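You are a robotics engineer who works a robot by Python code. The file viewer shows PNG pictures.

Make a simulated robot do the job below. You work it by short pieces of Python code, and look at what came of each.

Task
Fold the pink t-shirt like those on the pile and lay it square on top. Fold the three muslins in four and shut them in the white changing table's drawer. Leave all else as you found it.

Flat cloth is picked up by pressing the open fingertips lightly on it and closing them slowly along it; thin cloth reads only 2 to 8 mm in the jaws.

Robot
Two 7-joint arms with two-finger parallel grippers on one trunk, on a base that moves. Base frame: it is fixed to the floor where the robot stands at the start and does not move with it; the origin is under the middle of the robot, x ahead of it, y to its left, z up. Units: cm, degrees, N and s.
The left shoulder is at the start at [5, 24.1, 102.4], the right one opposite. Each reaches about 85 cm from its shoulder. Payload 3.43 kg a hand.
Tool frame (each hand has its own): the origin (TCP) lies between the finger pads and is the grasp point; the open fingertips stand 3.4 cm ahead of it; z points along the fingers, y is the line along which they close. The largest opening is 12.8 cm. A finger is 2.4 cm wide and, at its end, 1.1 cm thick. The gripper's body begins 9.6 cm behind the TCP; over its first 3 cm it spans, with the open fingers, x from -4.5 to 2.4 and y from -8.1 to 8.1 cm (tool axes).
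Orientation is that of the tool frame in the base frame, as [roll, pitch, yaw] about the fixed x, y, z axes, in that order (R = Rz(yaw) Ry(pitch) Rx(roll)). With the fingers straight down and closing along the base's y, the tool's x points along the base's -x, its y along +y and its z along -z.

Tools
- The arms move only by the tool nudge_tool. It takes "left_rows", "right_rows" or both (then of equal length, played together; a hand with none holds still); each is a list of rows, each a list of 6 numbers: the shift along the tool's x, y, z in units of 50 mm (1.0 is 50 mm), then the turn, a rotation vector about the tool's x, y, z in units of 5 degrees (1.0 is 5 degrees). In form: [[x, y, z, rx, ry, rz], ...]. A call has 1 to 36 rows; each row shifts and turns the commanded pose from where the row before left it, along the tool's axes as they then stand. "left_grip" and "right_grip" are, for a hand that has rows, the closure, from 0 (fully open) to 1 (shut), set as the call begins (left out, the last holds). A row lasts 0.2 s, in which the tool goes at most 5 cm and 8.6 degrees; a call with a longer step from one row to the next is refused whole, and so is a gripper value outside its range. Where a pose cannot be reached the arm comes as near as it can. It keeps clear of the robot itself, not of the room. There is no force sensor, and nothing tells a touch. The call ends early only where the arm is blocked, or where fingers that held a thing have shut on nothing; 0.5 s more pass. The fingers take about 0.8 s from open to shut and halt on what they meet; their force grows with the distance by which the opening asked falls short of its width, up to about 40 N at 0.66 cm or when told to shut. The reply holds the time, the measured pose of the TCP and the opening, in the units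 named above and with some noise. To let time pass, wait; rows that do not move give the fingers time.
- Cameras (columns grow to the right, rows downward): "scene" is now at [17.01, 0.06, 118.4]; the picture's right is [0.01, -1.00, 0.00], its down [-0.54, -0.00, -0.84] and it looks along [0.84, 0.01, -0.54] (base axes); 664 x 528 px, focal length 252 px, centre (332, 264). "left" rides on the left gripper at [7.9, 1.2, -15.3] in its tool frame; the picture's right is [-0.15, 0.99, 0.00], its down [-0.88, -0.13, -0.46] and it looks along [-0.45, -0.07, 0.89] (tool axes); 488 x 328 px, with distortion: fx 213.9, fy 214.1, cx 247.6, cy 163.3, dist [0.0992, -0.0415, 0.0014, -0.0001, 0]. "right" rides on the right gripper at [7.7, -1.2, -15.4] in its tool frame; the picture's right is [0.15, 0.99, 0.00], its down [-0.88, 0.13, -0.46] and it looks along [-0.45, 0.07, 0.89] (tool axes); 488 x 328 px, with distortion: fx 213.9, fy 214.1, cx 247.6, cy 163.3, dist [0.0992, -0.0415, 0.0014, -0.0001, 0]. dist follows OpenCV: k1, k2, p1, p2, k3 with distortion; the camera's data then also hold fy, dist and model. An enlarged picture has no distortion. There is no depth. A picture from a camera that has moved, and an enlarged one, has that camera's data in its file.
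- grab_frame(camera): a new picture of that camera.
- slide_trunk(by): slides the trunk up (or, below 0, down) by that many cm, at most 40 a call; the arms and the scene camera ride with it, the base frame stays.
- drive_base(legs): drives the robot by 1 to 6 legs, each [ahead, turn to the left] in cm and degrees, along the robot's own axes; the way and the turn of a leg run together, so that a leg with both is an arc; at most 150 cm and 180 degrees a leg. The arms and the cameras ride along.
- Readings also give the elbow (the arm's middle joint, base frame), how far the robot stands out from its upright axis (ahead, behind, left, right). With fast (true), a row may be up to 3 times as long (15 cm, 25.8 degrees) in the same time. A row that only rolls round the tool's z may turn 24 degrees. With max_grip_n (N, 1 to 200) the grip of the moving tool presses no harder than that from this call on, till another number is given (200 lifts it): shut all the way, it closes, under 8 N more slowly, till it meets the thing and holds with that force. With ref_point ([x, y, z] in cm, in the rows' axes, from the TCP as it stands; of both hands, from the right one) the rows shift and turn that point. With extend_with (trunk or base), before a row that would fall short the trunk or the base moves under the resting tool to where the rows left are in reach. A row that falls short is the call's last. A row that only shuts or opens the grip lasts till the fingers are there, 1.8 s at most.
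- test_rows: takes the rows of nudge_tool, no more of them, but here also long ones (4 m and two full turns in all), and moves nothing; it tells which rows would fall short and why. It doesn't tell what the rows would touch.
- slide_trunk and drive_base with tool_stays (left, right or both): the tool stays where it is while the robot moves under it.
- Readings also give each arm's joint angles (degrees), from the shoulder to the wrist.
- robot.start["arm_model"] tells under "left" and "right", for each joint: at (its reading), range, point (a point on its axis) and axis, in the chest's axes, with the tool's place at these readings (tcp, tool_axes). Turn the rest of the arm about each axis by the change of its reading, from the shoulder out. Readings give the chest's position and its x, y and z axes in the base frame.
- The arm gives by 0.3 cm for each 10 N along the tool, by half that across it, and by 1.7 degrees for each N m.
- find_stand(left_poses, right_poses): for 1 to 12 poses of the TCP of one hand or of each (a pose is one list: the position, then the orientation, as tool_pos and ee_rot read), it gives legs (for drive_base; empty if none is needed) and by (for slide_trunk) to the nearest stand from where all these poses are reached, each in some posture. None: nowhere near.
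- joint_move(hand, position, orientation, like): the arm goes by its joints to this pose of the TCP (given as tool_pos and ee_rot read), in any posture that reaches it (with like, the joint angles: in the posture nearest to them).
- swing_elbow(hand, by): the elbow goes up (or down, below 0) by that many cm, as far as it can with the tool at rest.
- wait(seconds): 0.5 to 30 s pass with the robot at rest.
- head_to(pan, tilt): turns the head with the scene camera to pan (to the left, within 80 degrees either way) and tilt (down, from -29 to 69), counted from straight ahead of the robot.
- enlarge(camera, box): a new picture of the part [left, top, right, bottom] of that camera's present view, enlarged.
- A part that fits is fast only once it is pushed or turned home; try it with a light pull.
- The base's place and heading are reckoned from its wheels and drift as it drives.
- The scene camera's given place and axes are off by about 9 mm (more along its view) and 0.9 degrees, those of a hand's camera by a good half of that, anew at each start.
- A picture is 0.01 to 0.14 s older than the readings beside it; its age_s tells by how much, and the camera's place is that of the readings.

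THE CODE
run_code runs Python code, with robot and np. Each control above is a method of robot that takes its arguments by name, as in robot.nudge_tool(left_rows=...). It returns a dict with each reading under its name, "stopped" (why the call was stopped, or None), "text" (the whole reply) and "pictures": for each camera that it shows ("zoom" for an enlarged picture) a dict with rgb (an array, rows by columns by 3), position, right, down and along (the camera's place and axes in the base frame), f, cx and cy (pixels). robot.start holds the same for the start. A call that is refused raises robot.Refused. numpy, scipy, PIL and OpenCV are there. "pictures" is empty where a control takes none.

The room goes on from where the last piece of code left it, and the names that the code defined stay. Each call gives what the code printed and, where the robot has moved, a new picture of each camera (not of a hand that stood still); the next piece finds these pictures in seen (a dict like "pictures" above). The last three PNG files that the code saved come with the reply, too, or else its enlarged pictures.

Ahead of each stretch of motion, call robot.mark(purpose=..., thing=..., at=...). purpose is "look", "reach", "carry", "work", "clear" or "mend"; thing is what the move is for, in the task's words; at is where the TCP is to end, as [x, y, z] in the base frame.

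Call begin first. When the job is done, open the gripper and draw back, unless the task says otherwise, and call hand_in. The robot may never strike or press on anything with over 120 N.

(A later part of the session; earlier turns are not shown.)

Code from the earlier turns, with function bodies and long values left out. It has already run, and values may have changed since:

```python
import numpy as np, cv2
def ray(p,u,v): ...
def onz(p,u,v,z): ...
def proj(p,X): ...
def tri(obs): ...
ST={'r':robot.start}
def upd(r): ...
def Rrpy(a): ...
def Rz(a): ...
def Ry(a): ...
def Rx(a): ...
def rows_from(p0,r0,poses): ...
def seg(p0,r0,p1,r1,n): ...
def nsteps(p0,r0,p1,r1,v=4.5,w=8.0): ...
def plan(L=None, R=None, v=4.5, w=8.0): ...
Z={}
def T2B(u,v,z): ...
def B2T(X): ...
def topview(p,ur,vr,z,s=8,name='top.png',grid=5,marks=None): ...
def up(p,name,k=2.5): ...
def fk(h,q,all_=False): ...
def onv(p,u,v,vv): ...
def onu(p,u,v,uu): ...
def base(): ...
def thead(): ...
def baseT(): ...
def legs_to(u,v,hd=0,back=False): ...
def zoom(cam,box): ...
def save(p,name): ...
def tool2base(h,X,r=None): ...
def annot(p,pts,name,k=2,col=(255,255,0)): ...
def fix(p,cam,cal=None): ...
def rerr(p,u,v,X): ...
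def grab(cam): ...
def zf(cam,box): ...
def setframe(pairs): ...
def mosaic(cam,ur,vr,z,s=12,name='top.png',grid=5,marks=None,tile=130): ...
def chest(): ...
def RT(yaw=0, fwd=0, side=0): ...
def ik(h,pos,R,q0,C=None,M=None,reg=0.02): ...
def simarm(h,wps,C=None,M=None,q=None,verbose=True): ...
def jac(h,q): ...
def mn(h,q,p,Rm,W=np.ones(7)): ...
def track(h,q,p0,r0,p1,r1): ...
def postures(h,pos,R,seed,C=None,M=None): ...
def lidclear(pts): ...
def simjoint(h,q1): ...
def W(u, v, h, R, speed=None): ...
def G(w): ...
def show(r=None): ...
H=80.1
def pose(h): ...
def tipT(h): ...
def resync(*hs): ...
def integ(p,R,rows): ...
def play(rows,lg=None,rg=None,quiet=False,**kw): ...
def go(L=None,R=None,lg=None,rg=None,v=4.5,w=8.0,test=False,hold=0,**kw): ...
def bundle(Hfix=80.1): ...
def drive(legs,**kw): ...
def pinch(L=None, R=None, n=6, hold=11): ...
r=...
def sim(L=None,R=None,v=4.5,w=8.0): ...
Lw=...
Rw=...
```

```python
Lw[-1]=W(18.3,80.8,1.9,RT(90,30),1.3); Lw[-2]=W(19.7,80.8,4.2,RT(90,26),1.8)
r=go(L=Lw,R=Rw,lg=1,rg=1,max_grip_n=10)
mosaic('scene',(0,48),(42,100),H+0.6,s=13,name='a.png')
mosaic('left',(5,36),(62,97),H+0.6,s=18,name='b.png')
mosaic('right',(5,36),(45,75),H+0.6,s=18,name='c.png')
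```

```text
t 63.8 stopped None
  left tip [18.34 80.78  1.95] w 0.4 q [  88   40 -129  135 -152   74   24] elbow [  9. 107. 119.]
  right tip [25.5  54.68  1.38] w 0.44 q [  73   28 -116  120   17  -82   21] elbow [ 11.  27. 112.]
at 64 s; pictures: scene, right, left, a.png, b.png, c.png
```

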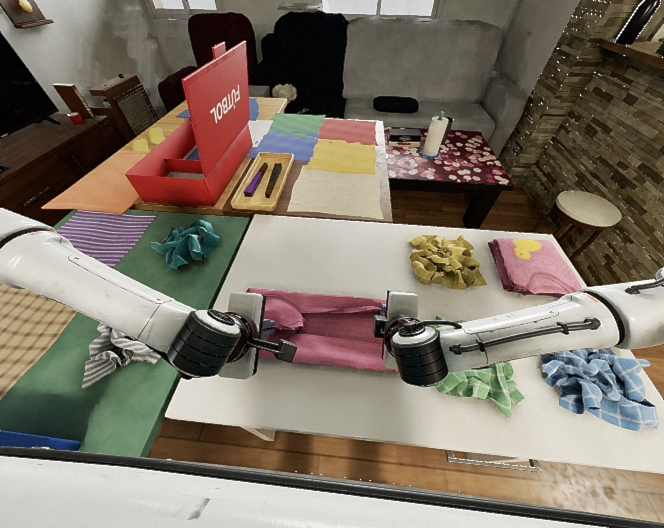

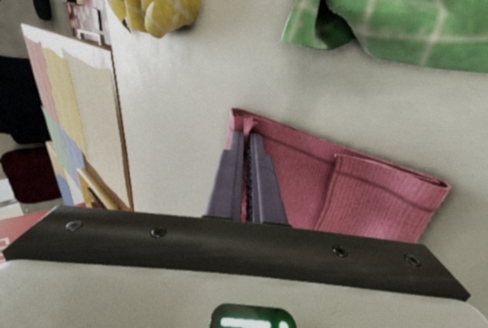

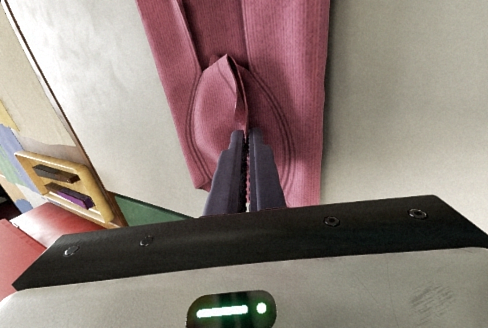

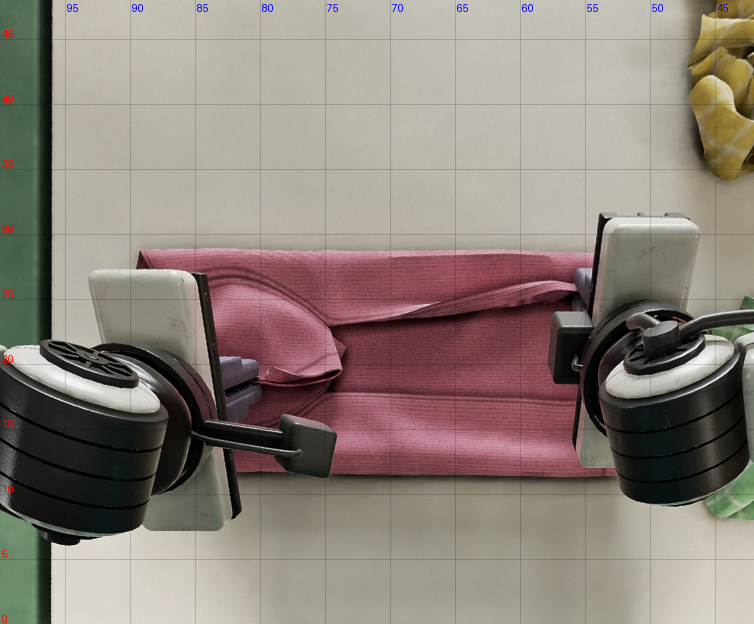

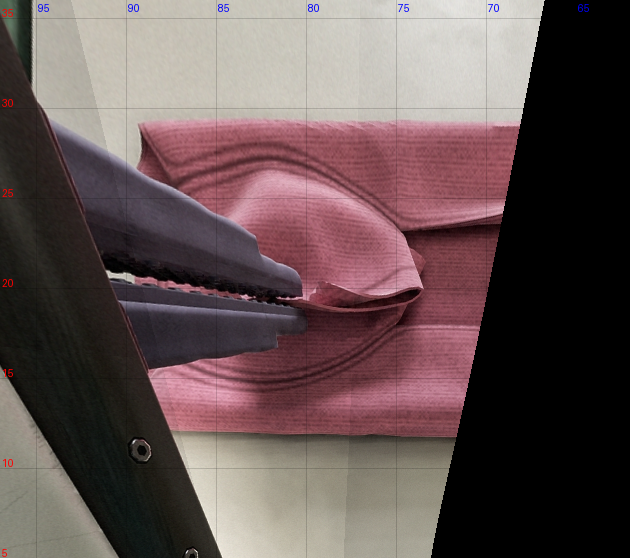

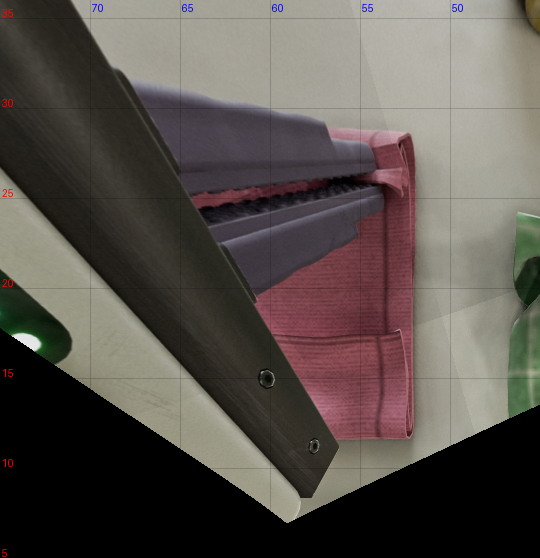

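```python
def back(h,d,up=0,speed=None):
    p,R=pose(h); q=p-R.apply([0,0,d])+np.array([0,0,up]); return (q,R) if speed is None else (q,R,speed)
robot.mark(purpose='clear',thing='pink t-shirt',at=list(back('left',6)[0]))
r=go(L=[back('left',0,0.3),back('left',0,0.5),back('left',2.5,0.5,1.0),W(17,80.8,7,RT(90,12),2)],R=[back('right',0,0.4),back('right',0,0.7),back('right',2.5,0.7,1.0),W(23,54.6,6,RT(90,15),2)],lg=G(2.2),rg=G(2.2),max_grip_n=200)
mosaic('scene',(0,48),(42,100),H+0.6,s=13,name='a.png')
Z['l8']=zf('left',[130,20,370,200]);Z['r8']=zf('right',[170,70,420,230]); up(Z['l8'],'b.png',2);up(Z['r8'],'c.png',2)
```

```text
t 66.2 stopped None
  left tip [17.05 80.79  7.01] w 2.2 q [ 102   43 -121  130 -111   67    2] elbow [  8. 108. 126.]
  right tip [23.   54.61  6.1 ] w 2.24 q [  84   32 -101  115   64  -78   -2] elbow [ 11.  26. 118.]
at 66 s; pictures: scene, right, left, a.png, b.png, c.png
```

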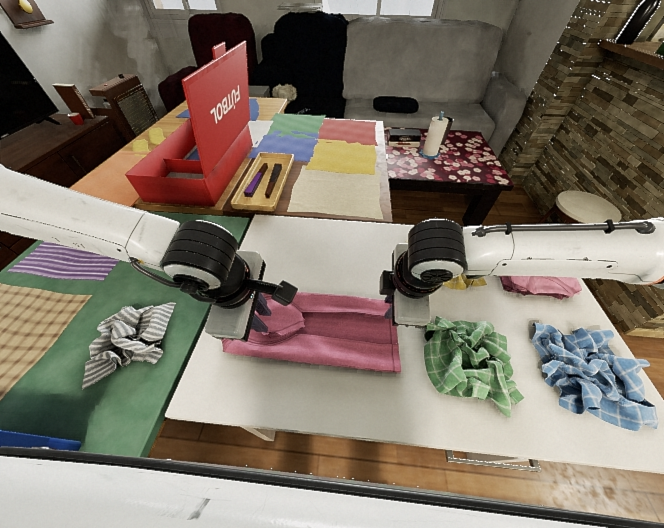

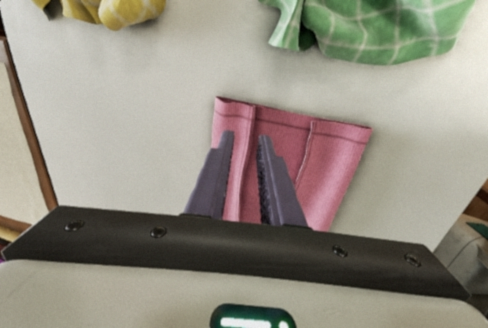

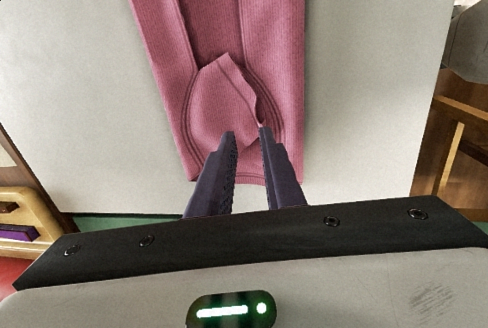

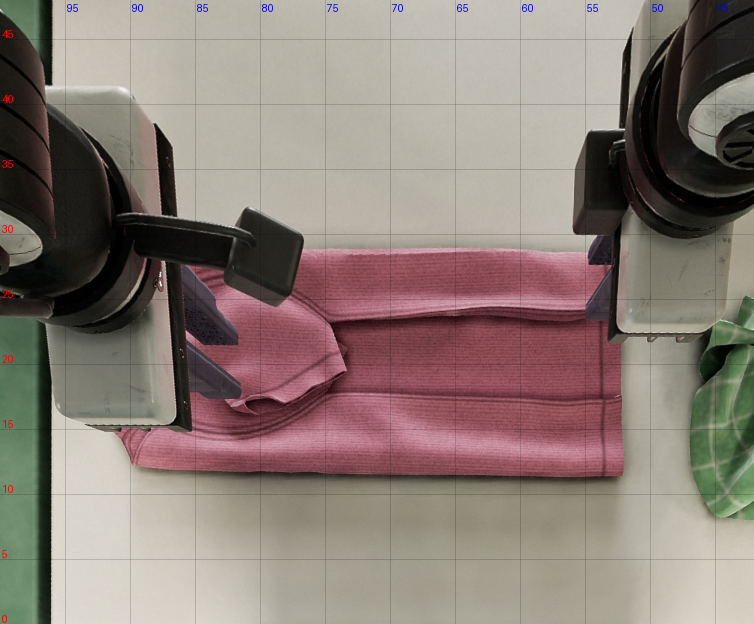

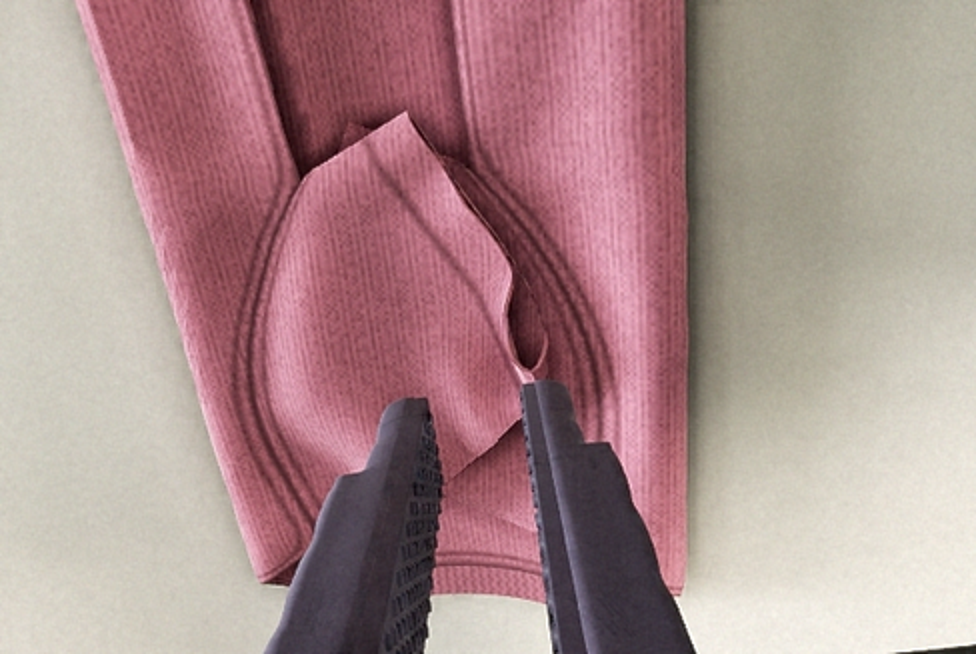

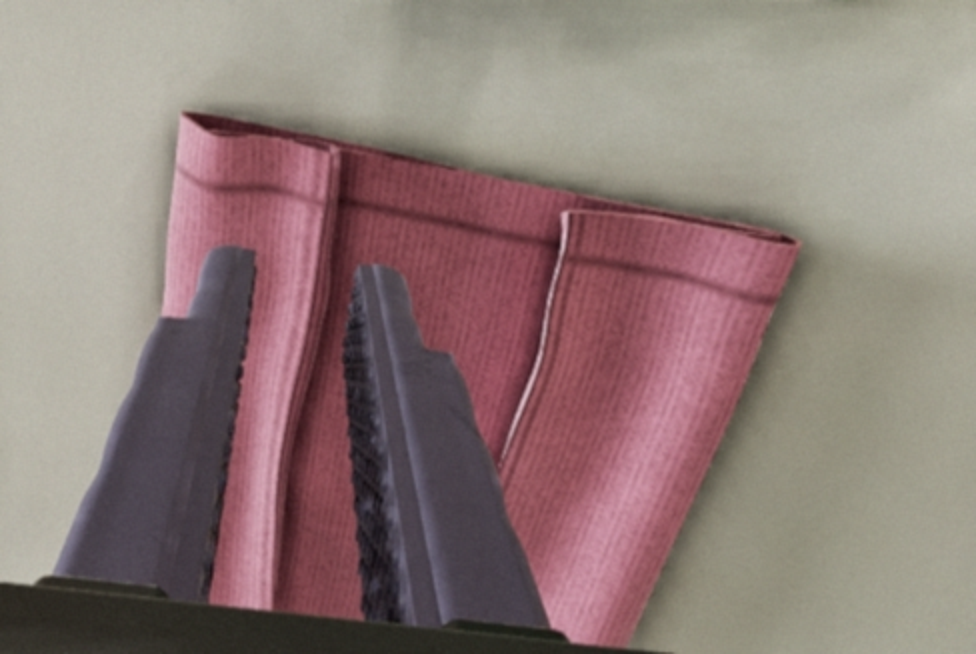

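```python
uN,uF=13.7,27.2
La=[W(23,88,9,RT(140,0,-2)),W(uF,89.5,4,RT(180,0,-4))]
Ra=[W(15,66,9,RT(40,8,0)),W(uN,89.5,4,RT(0,5,-4))]
Lb=[W(uF,89.5,0,RT(180,0,-4)),W(uF,84,9,RT(180,0,-2)),W(uF,74,13,RT(180,0,4)),W(uF,63,9,RT(180,0,8)),W(uF,57.2,2,RT(180,0,12))]
Rb=[W(uN,89.5,0,RT(0,5,-4)),W(uN,84,9,RT(0,5,-2)),W(uN,74,13,RT(0,5,8)),W(uN,63,9,RT(0,5,20)),W(uN,57.2,2,RT(0,5,30))]
sim(La+Lb,Ra+Rb); t=go(L=La+Lb,R=Ra+Rb,test=True,v=8,w=15)
```

```text
l [23.  88.1 92.5] q [ 103   51 -116  108  -86   70   15] err 0.0 elbow [  5. 111. 125.] wrist [ 23.  89. 116.] lid 14.3
l [27.2 89.7 87.5] q [  96   47 -117   95  -85   64   45] err 0.0 elbow [  7. 110. 123.] wrist [ 27.  91. 111.] lid 13.3
l [27.2 89.7 83.5] q [  91   45 -119   92  -87   59   45] err 0.0 elbow [  7. 109. 121.] wrist [ 27.  91. 107.] lid 12.6
l [27.2 84.1 92.5] q [ 101   40 -115   97  -82   70   54] err 0.0 elbow [  9. 107. 125.] wrist [ 27.  85. 116.] lid 13.1
l [27.2 73.8 96.5] q [ 104   21 -111   90  -78   78   66] err 0.0 elbow [ 13.  98. 128.] wrist [ 27.  72. 120.] lid 16.1
l [27.2 62.5 92.5] q [  97   -2 -112   70  -78   79   70] err 0.0 elbow [ 15.  85. 125.] wrist [ 27.  59. 116.] lid 17.8
l [27.2 56.5 85.4] q [  85  -20 -116   44  -80   81   64] err 0.0 elbow [ 13.  76. 118.] wrist [ 27.  52. 109.] lid 17.8
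r [14.5 66.  92.5] q [ 79  11 -91 111  71 -93  60] err 0.0 elbow [ 14.  36. 115.] wrist [ 11.  66. 116.] 
r [13.4 89.7 87.5] q [ 62 -23 -83  69  54 -98  88] err 6.9 elbow [  9.  54. 109.] wrist [ 11.  84. 111.] 
r [13.4 89.7 83.5] q [ 62 -23 -83  66  54 -96  85] err 7.8 elbow [  9.  54. 109.] wrist [ 13.  84. 110.] 
r [13.4 84.1 92.5] q [ 80 -23 -91  70  76 -92  95] err 5.9 elbow [ 12.  54. 117.] wrist [ 12.  84. 116.] 
r [13.4 73.5 96.5] q [ 81   3 -85 105  76 -89 100] err 0.0 elbow [ 15.  41. 117.] wrist [ 11.  70. 120.] 
r [13.4 61.8 92.3] q [ 71  35 -86 126  69 -73  89] err 0.0 elbow [  9.  24. 113.] wrist [ 11.  54. 114.] 
r [13.4 55.5 85. ] q [ 59  54 -89 124  67 -51  68] err 0.0 elbow [  1.  16. 111.] wrist [ 12.  44. 105.] 
17 rows: left hand would fall short: row 17 (row 17: the arm would meet the robot's body; short by 1.0 cm and 0.0 degrees; the last pose is in reach with the trunk moved by -10.0 cm; with extend_with the robot looks for a place from which the rows are in reach)
right hand would fall short: row 7, 8, 9, 10, 11 (row 7: the arm would meet the robot's body; short by 3.8 cm and 6.0 degrees; another posture of the arm reaches the last pose; with extend_with the robot looks for a place from which the rows are in reach)
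at 66 s; pictures: scene
```

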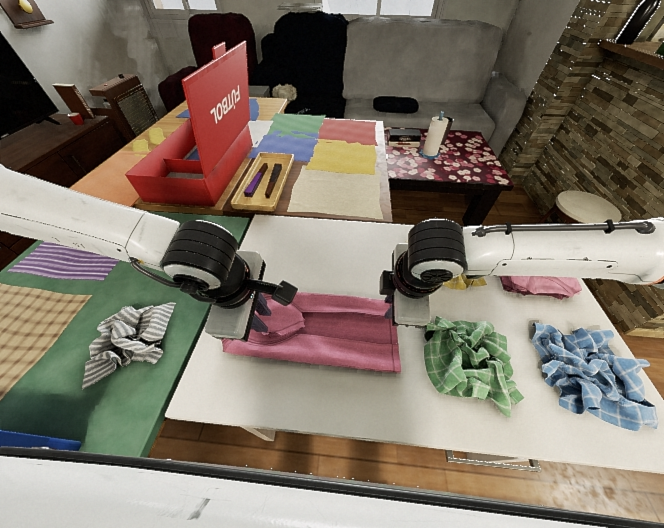

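```python
cA=np.array([20.3,85.5]);cB=np.array([20.1,59.5]);c0=(cA+cB)/2;c1=np.array([22.9,65.0])
def rotpose(t,h=0.15):
    a=-89.3*t; Rm=Rz(a).as_matrix()[:2,:2]; c=c0+(c1-c0)*np.array([t,t**1.7])
    A=c+Rm@(cA-c0);B=c+Rm@(cB-c0)
    return W(A[0],A[1],h,RT(270+a),1.6),W(B[0],B[1],h,RT(90+a),1.6)
La=[W(18,82,7.5,RT(150,8)),W(19.5,84,6.5,RT(210,4)),W(20.3,85.5,4.5,RT(270))]
Ra=[W(22,56,6,RT(90,10)),W(21,58,5.5,RT(90,5)),W(20.1,59.5,4.5,RT(90))]
rp=[rotpose(t) for t in np.linspace(0,1,7)]
Lb=[x[0][:2] for x in rp];Rb=[x[1][:2] for x in rp]
sim(La+Lb,Ra+Rb); t=go(L=La+Lb,R=Ra+Rb,test=True,v=8,w=15)
```

```text
l [17.5 82.  91. ] q [  98   46 -114  126 -105   71   52] err 0.0 elbow [  7. 110. 124.] wrist [ 14.  82. 114.] lid 14.0
l [19.3 84.  90. ] q [  94   49 -110  119 -100   72  102] err 0.0 elbow [  6. 110. 122.] wrist [ 18.  84. 114.] lid 12.9
l [20.3 85.5 88. ] q [  89   49 -108  112  -98   73  155] err 0.0 elbow [  6. 110. 121.] wrist [ 20.  86. 112.] lid 12.1
l [20.3 85.5 83.6] q [  85   47 -111  109 -102   68  155] err 0.0 elbow [  7. 110. 119.] wrist [ 20.  86. 107.] lid 11.2
l [24.1 84.7 83.6] q [  85   42 -110  100  -98   68  135] err 0.0 elbow [  9. 108. 119.] wrist [ 24.  85. 107.] lid 11.4
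l [27.6 82.6 83.6] q [  85   35 -109   90  -95   68  117] err 0.0 elbow [ 11. 105. 118.] wrist [ 28.  83. 107.] lid 12.2
l [30.8 79.4 83.6] q [  84   27 -107   80  -92   69   99] err 0.0 elbow [ 13. 101. 118.] wrist [ 31.  79. 107.] lid 13.3
l [33.3 75.2 83.6] q [  83   18 -106   69  -90   71   82] err 0.0 elbow [ 14.  96. 117.] wrist [ 33.  75. 107.] lid 14.8
l [35.  70.4 83.6] q [  82    8 -105   57  -88   72   65] err 0.0 elbow [ 15.  91. 116.] wrist [ 35.  70. 107.] lid 16.5
l [35.9 65.1 83.6] q [  80   -3 -104   42  -87   74   47] err 0.0 elbow [ 15.  85. 116.] wrist [ 36.  65. 107.] lid 17.8
r [21.4 56.  89.4] q [  84   29 -100  111   70  -79   -4] err 0.0 elbow [ 12.  27. 118.] wrist [ 17.  56. 113.] 
r [20.7 58.  89. ] q [ 83  25 -99 106  76 -80  -6] err 0.0 elbow [ 13.  29. 118.] wrist [ 19.  58. 112.] 
r [20.1 59.5 88. ] q [ 82  21 -98 101  80 -80  -9] err 0.0 elbow [ 13.  31. 117.] wrist [ 20.  59. 112.] 
r [20.1 59.5 83.6] q [  77   20 -101   98   76  -77  -10] err 0.0 elbow [ 13.  31. 115.] wrist [ 20.  59. 107.] 
r [17.2 59.6 83.6] q [  76   21 -101  104   73  -78   10] err 0.0 elbow [ 13.  31. 114.] wrist [ 17.  60. 107.] 
r [14.6 60.1 83.6] q [  74   21 -100  108   71  -80   30] err 0.0 elbow [ 13.  31. 113.] wrist [ 15.  60. 107.] 
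r [12.3 61.  83.6] q [ 72  20 -99 111  69 -82  48] err 0.0 elbow [ 12.  31. 112.] wrist [ 12.  61. 107.] 
r [10.7 62.2 83.6] q [ 70  18 -98 112  67 -85  66] err 0.0 elbow [ 12.  32. 111.] wrist [ 11.  62. 107.] 
r [ 9.9 63.6 83.6] q [ 68  16 -96 112  65 -87  82] err 0.0 elbow [ 12.  34. 110.] wrist [ 10.  64. 107.] 
r [ 9.9 64.9 83.6] q [ 66  13 -94 110  64 -89  97] err 0.0 elbow [ 12.  35. 109.] wrist [ 10.  65. 107.] 
22 rows: every row is in reach
at 66 s; pictures: scene
```

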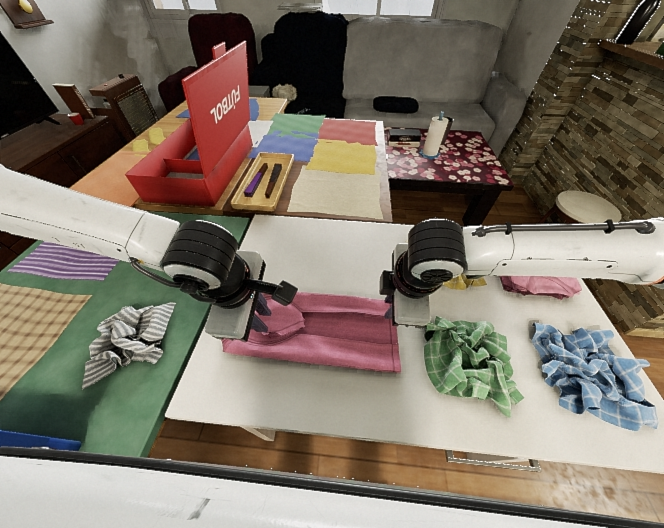

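```python
def rotpose(t,h=0.15):
    a=-89.3*t; Rm=Rz(a).as_matrix()[:2,:2]; c=c0+(c1-c0)*np.array([t,t**1.7])
    A=c+Rm@(cA-c0);B=c+Rm@(cB-c0)
    return W(A[0],A[1],h,RT(90+a),1.6),W(B[0],B[1],h,RT(90+a),1.6)
La=[W(19.5,84.5,6,RT(90,3),2),W(20.3,85.5,3.5,RT(90),2),W(20.3,85.5,1.2,RT(90),1.2),W(20.3,85.5,0.15,RT(90),0.6)]
Ra=[W(21,58.5,5.5,RT(90,3),2),W(20.1,59.5,3.5,RT(90),2),W(20.1,59.5,1.2,RT(90),1.2),W(20.1,59.5,0.15,RT(90),0.6)]
rp=[rotpose(t) for t in np.linspace(0,1,19)]
t=go(L=La+[x[0] for x in rp[1:]],R=Ra+[x[1] for x in rp[1:]],test=True)
robot.mark(purpose='reach',thing='pink t-shirt',at=list(La[-1][0]))
r=go(L=La,R=Ra,lg=G(9.6),rg=G(9.6))
robot.mark(purpose='work',thing='pink t-shirt',at=list(rp[-1][0][0]))
r=go(L=[x[0] for x in rp[1:7]],R=[x[1] for x in rp[1:7]])
mosaic('scene',(-3,48),(42,100),H+0.6,s=13,name='a.png')
```

```text
35 rows: every row is in reach
t 68.8 stopped None
  left tip [20.36 85.48  0.36] w 9.56 q [  94   44 -122  109  -98   61  -24] elbow [  8. 109. 122.]
  right tip [20.1  59.52  0.35] w 9.64 q [  77   20 -100   98   75  -78  -10] elbow [ 13.  31. 114.]
t 70.5 stopped None
  left tip [27.63 82.57  0.35] w 9.56 q [  92   33 -118   90  -88   62  -63] elbow [ 11. 104. 121.]
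  right tip [14.68 60.14  0.35] w 9.64 q [ 74  22 -99 108  71 -81  29] elbow [ 12.  31. 113.]
at 71 s; pictures: scene, right, left, a.png
```

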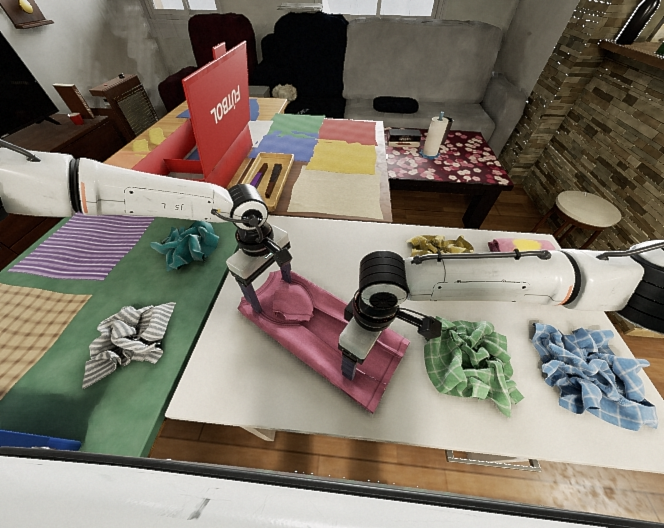

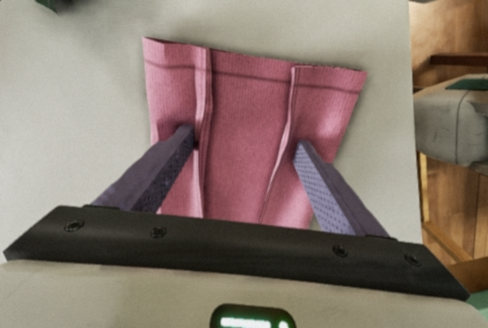

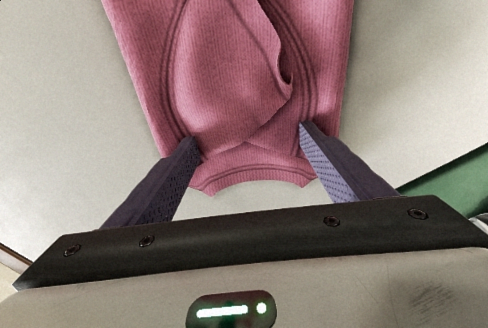

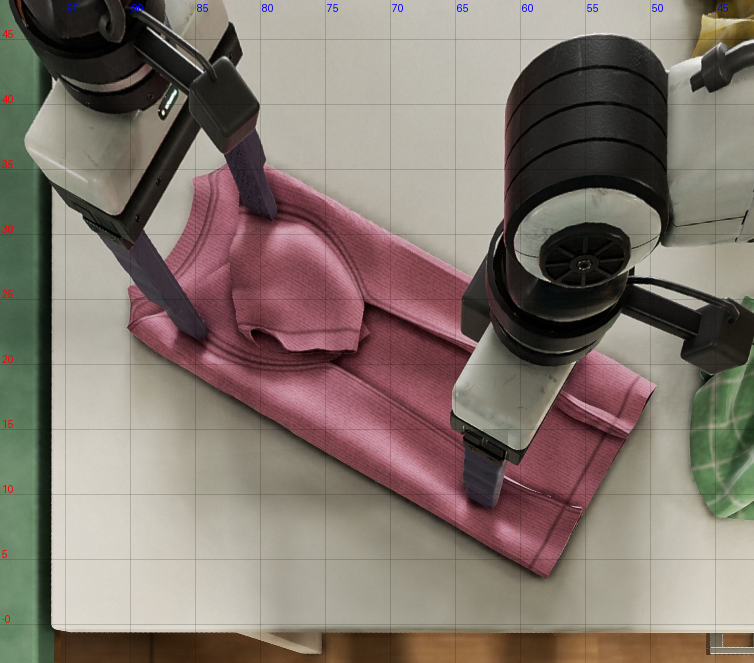

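```python
r=go(L=[x[0] for x in rp[7:]],R=[x[1] for x in rp[7:]])
robot.mark(purpose='clear',thing='pink t-shirt',at=list(W(35,72,7,RT(45))[0]))
La=[W(35.9,65.1,3.5,RT(1),1.8),W(35,73,8,RT(60,0,-6),3)]
Ra=[W(9.9,64.9,3.5,RT(1),1.8),W(24,54,8,RT(60,0,6),3)]
sim(La,Ra); t=go(L=La,R=Ra,test=True)
r=go(L=La,R=Ra)
mosaic('scene',(-3,48),(42,100),H+0.6,s=13,name='a.png')
```

```text
t 74.9 stopped None
  left tip [35.94 65.16  0.36] w 9.56 q [  82   -4 -109   42  -82   72 -133] elbow [ 15.  84. 116.]
  right tip [ 9.87 64.95  0.34] w 9.64 q [ 66  13 -94 110  64 -89  97] elbow [ 12.  35. 109.]
l [35.9 65.1 87. ] q [  86   -2 -108   46  -81   74 -131] err 0.0 elbow [ 15.  85. 118.] wrist [ 36.  65. 111.] lid 17.8
l [35.  73.4 91.5] q [  93   18 -108   69  -77   71  -72] err 0.0 elbow [ 14.  96. 122.] wrist [ 35.  76. 115.] lid 17.4
r [ 9.9 64.9 87. ] q [ 68  13 -91 112  68 -92  98] err 0.0 elbow [ 13.  35. 110.] wrist [ 10.  65. 111.] 
r [24.  53.6 91.5] q [ 78  34 -87 101  82 -83   7] err 0.0 elbow [ 10.  24. 116.] wrist [ 24.  51. 115.] 
10 rows: every row is in reach
t 78.0 stopped None
  left tip [35.09 72.98  8.04] w 9.56 q [  93   18 -109   69  -76   70  -73] elbow [ 14.  96. 123.]
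  right tip [23.92 54.02  8.01] w 9.64 q [ 78  34 -87 102  82 -83   7] elbow [ 10.  24. 116.]
at 78 s; pictures: scene, right, left, a.png
```

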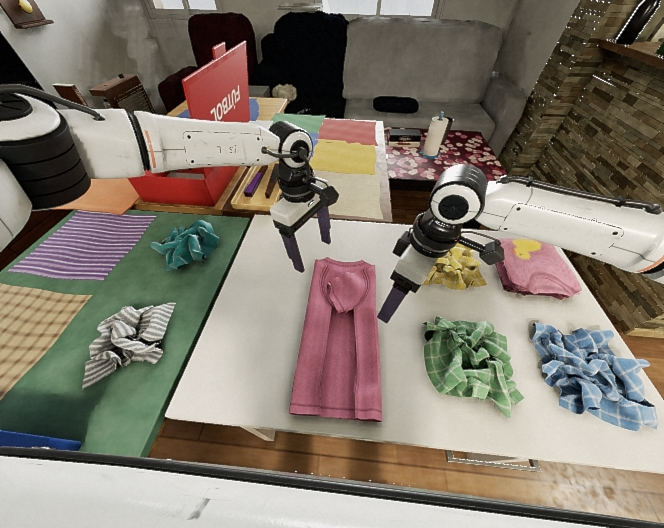

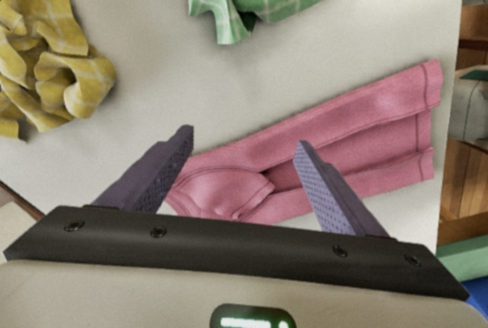

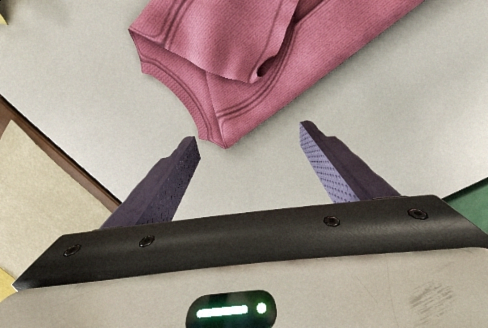

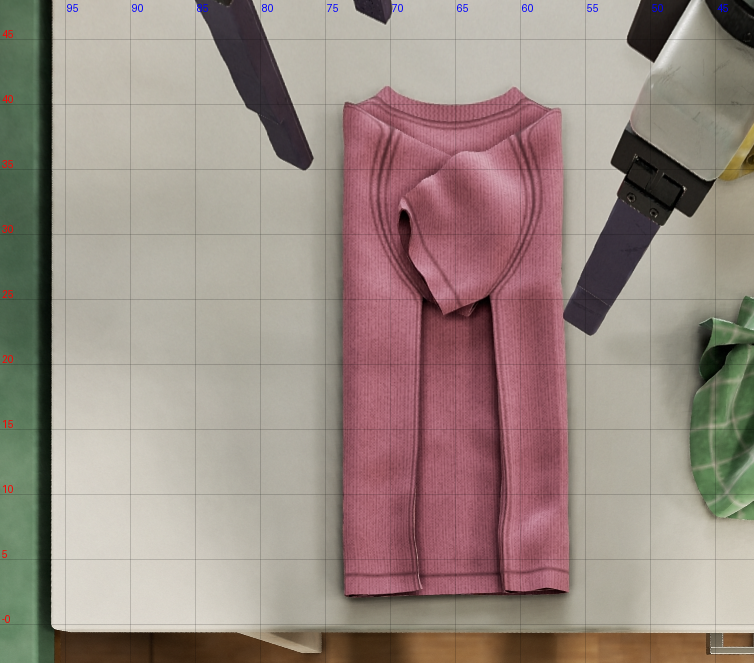

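```python
vL,vR=72.2,58.1
robot.mark(purpose='reach',thing='pink t-shirt',at=list(W(39.3,vL,0,RT(90))[0]))
r=drive([[3.5,0]])
RL=lambda f:RT(90,f,-6); RR=lambda f:RT(90,f,6)
La=[W(39.3,vL+0.5,5,RL(-3)),W(39.3,vL,2.5,RL(-5),2)]; Ra=[W(38,vR-1,6,RR(-3)),W(38.9,vR,2.5,RR(-5),2)]
Lb=[W(39.3,vL,0.05,RL(-5))];Rb=[W(38.9,vR,0.05,RR(-5))]
sim(La+Lb,Ra+Rb); t=go(L=La+Lb,R=Ra+Rb,test=True)
```

```text
t 79.2 stopped None
  left tip [38.56 72.93  7.95] w 9.56 q [  93   18 -109   69  -76   70  -73] elbow [ 18.  96. 123.]
  right tip [27.44 53.97  7.97] w 9.64 q [ 78  34 -87 102  82 -83   7] elbow [ 14.  24. 116.]
base (array([-17.19,  64.21]), np.float64(-0.10680422274560719)) [63.0, 28.0, 39.0, 46.0]
l [39.5 73.1 88.5] q [  90   14 -111   58  -72   70  -49] err 0.0 elbow [ 19.  94. 121.] wrist [ 41.  76. 112.] lid 18.2
l [39.6 72.6 86. ] q [  86   10 -111   51  -71   71  -52] err 0.0 elbow [ 19.  92. 119.] wrist [ 42.  75. 109.] lid 18.4
l [39.6 72.6 83.5] q [  83    9 -111   48  -72   69  -54] err 0.0 elbow [ 19.  91. 117.] wrist [ 42.  75. 107.] lid 18.3
r [38.2 56.7 89.5] q [ 79  15 -87  63  87 -83 -43] err 0.0 elbow [ 18.  34. 116.] wrist [ 39.  54. 113.] 
r [39.2 57.7 86. ] q [ 76   9 -88  51  87 -81 -49] err 0.0 elbow [ 18.  37. 114.] wrist [ 41.  55. 109.] 
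r [39.2 57.7 83.5] q [ 74   8 -88  47  87 -79 -51] err 0.0 elbow [ 18.  38. 113.] wrist [ 41.  55. 107.] 
7 rows: every row is in reach
at 79 s; pictures: scene, right, left
```

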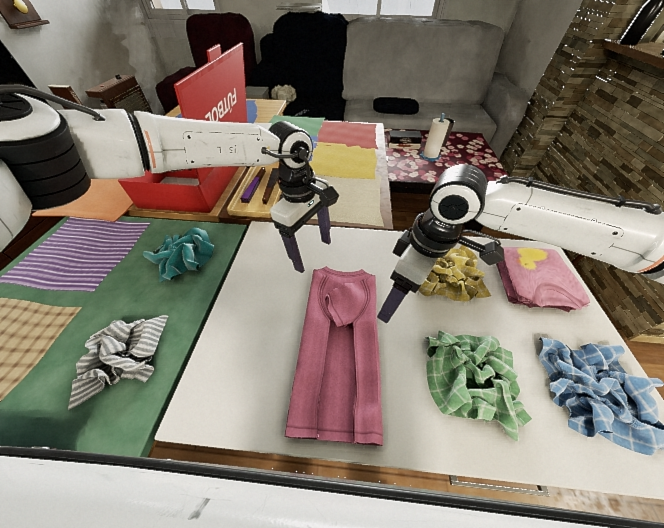

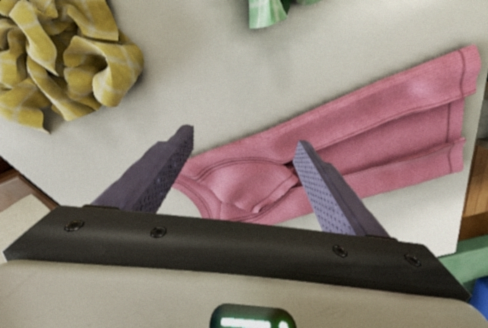

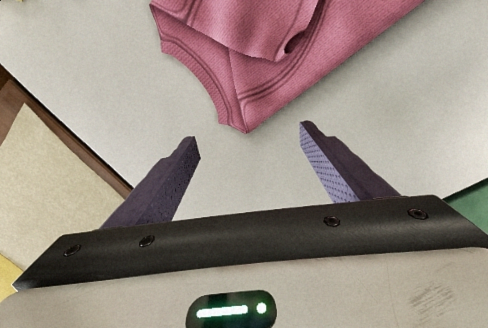

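```python
zp=zf('scene',[250,110,400,280])
P=[[7.9,1.2,-15.3],[10,1.2,-15.3],[12,1.2,-15.3],[10,1.2,-19],[12,1.2,-19],[14,1.2,-19],[0,0,-23.6],[0,0,-12.6],[0,0,-18]]
annot(zp,tool2base('left',P),'a.png',1.5)
zp=zf('scene',[370,150,530,330])
P=[[7.7,-1.2,-15.4],[10,-1.2,-15.4],[12,-1.2,-15.4],[10,-1.2,-19],[12,-1.2,-19],[14,-1.2,-19],[0,0,-23.6],[-5,0,-23.6],[-4.5,0,-12.6],[-5,0,-18]]
annot(zp,tool2base('right',P),'b.png',1.5)
mosaic('scene',(-3,48),(42,100),H+0.6,s=13,name='c.png')
```

```text
at 79 s; pictures: a.png, b.png, c.png
```

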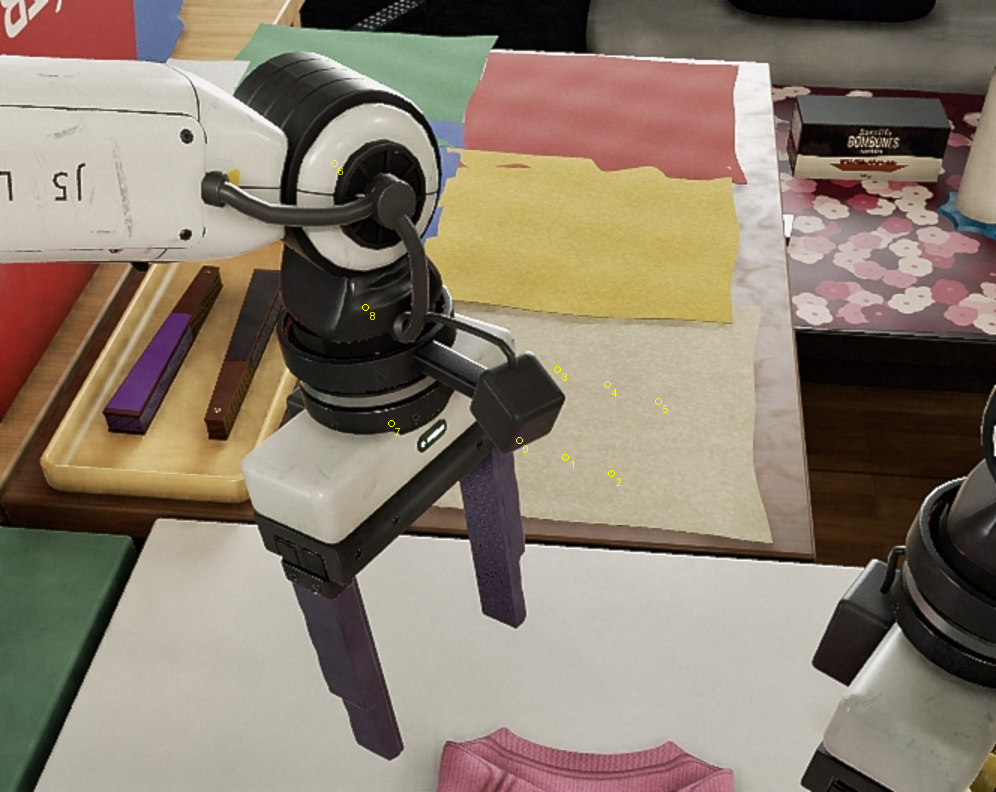

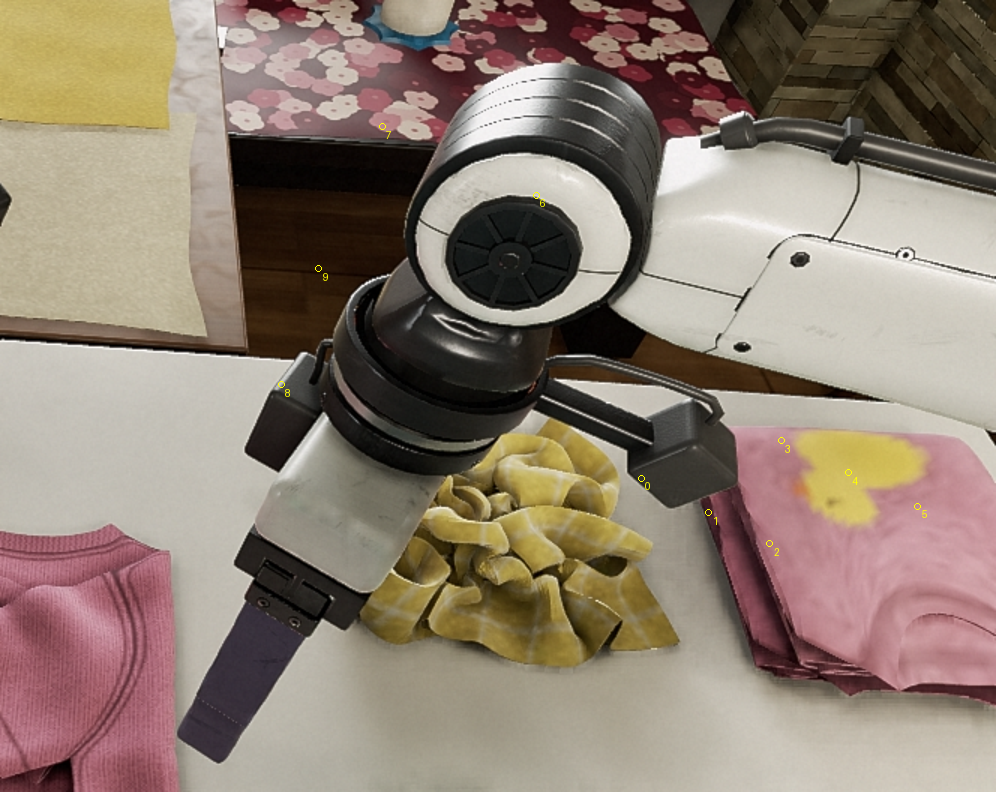

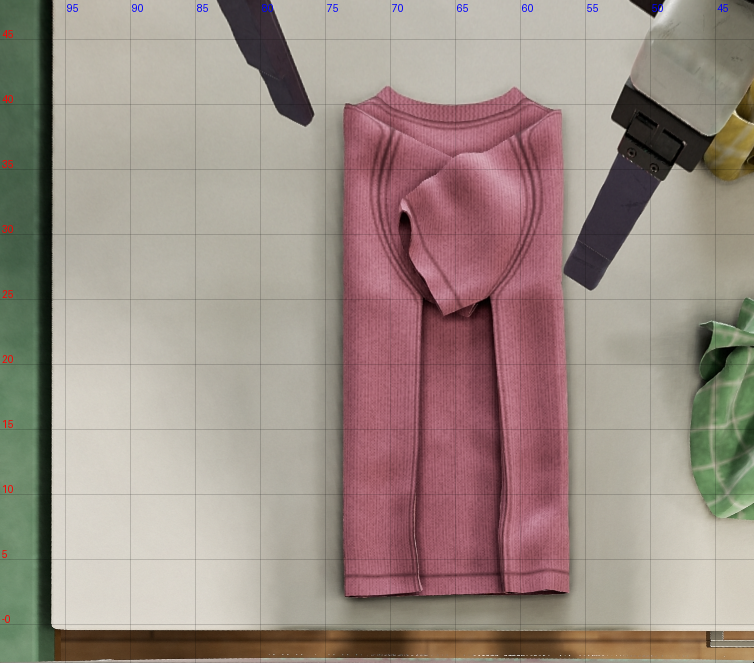

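```python
RL=lambda f:RT(90,f,-4); RR=lambda f:RT(90,f,4)
La=[W(39.3,vL+0.5,5,RL(-3)),W(39.3,vL,2.0,RL(-5),2),W(39.3,vL,0.0,RL(-5),0.8)]; Ra=[W(38,vR-1,6,RR(-3)),W(38.9,vR,2.0,RR(-5),2),W(38.9,vR,0.0,RR(-5),0.8)]
r=go(L=La,R=Ra,lg=G(4.2),rg=G(4.2),max_grip_n=200)
Z['l6']=zoom('left',[170,80,330,190]);Z['r6']=zoom('right',[170,80,330,190])
```

```text
t 81.4 stopped None
  left tip [39.29 72.17  0.26] w 4.24 q [  83    8 -111   48  -73   71  -52] elbow [ 19.  91. 117.]
  right tip [38.82 58.13  0.25] w 4.16 q [ 74   6 -87  46  84 -81 -51] elbow [ 18.  39. 113.]
at 81 s; pictures: scene, right, left, 182_zoom.png, 183_zoom.png
```

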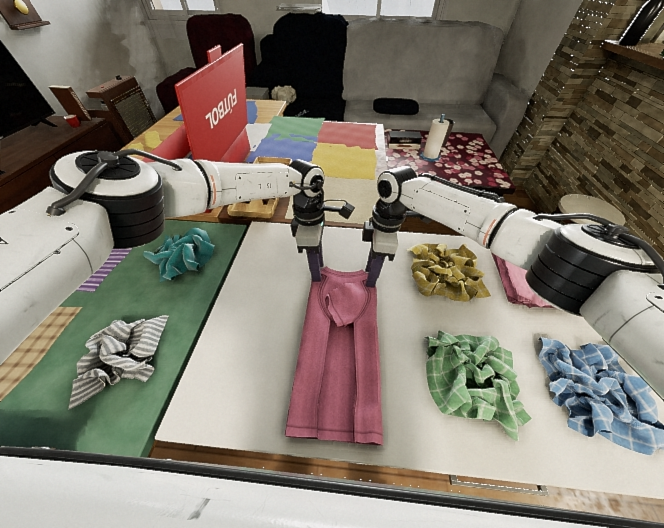

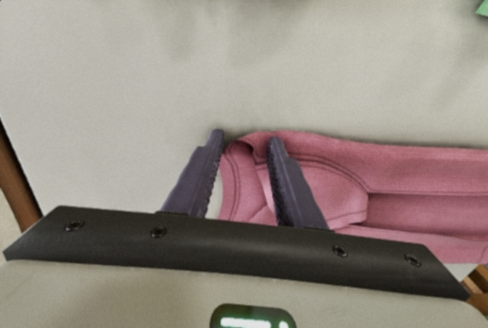

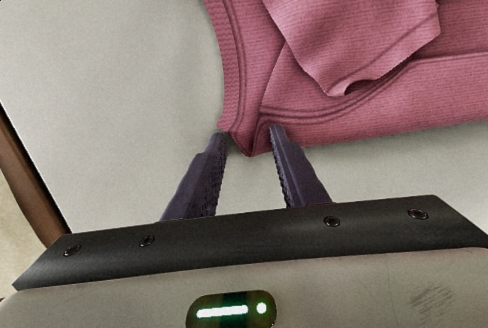

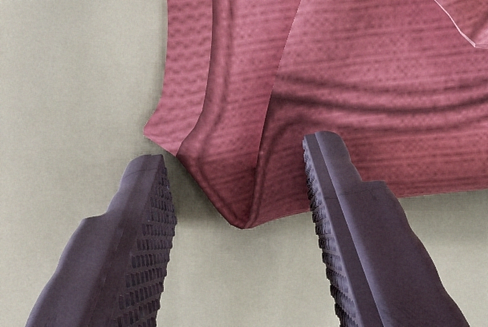

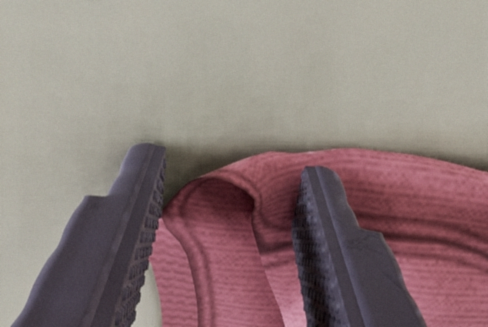

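```python
r=pinch(True,True)
Z['l6']=zoom('left',[170,80,330,190]);Z['r6']=zoom('right',[170,80,330,190])
if r['left_gripper_width']>0.25 and r['right_gripper_width']>0.25:
    robot.mark(purpose='work',thing='pink t-shirt',at=list(W(6.8,vL,2,RL(25))[0]))
    La=[W(38.6,vL,3.5,RL(-3),1.5),W(35,vL,8.5,RL(0),2),W(29,vL,12,RL(5),2)]
    Ra=[W(38.2,vR,3.5,RR(-3),1.5),W(34.6,vR,8.5,RR(0),2),W(28.6,vR,12,RR(5),2)]
    r=go(L=La,R=Ra,lg=1,rg=1,max_grip_n=12)
```

```text
t 87.0 stopped None
  left tip [39.28 72.14  0.31] w 0.64 q [  83    8 -111   48  -73   71  -53] elbow [ 19.  91. 117.]
  right tip [38.87 58.12  0.3 ] w 0.88 q [ 74   6 -87  45  84 -81 -51] elbow [ 18.  39. 113.]
t 89.7 stopped None
  left tip [29.04 72.2  12.04] w 0.48 q [ 106   26 -114  102  -83   66  -18] elbow [ 16. 100. 128.]
  right tip [28.6  58.06 12.07] w 0.48 q [ 84  27 -88 102  81 -86 -16] elbow [ 16.  28. 119.]
at 90 s; pictures: scene, right, left, 186_zoom.png, 187_zoom.png
```

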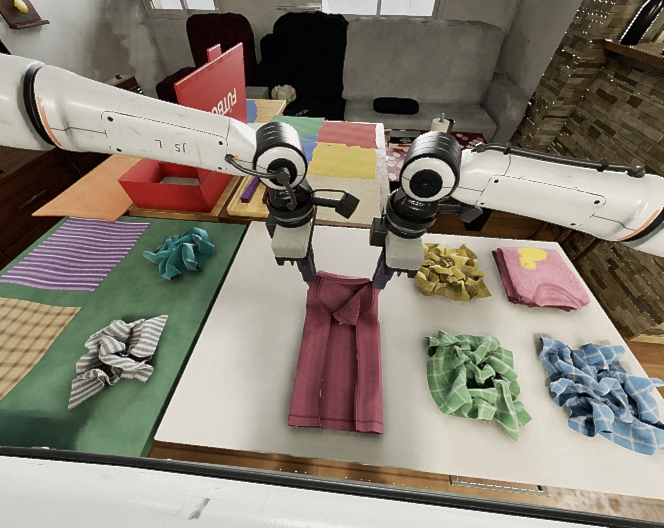

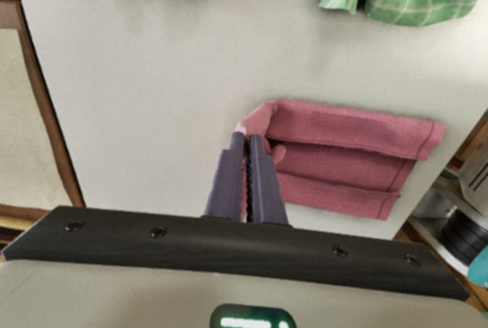

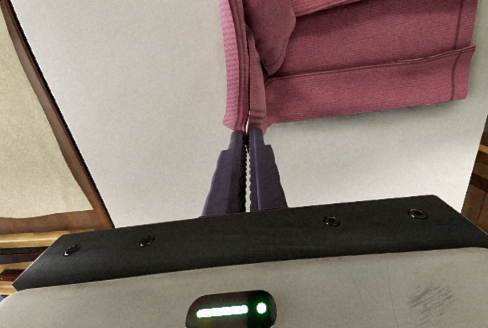

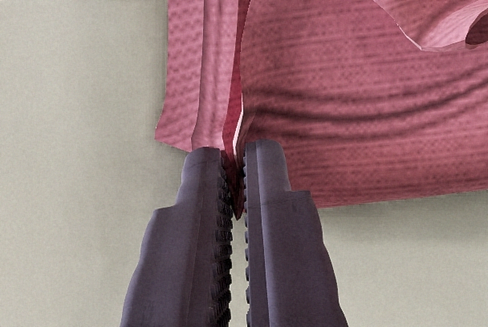

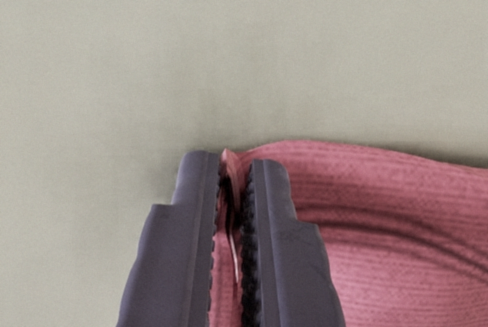

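```python
r=drive([[-13,0]])
mosaic('scene',(-3,40),(45,90),H+0.5,s=14,name='a.png')
mosaic('left',(-3,35),(50,85),H+0.5,s=14,name='b.png')
mosaic('right',(-3,35),(50,85),H+0.5,s=14,name='c.png')
```

```text
t 91.7 stopped None
  left tip [16.07 72.33 12.05] w 0.48 q [ 106   26 -114  102  -83   66  -18] elbow [  3. 101. 128.]
  right tip [15.67 58.23 12.05] w 0.48 q [ 84  27 -88 101  81 -86 -16] elbow [  3.  28. 119.]
base (array([-30.07,  64.87]), np.float64(-0.10680422274560719)) [52.0, 28.0, 43.0, 42.0]
at 92 s; pictures: scene, right, left, a.png, b.png, c.png
```

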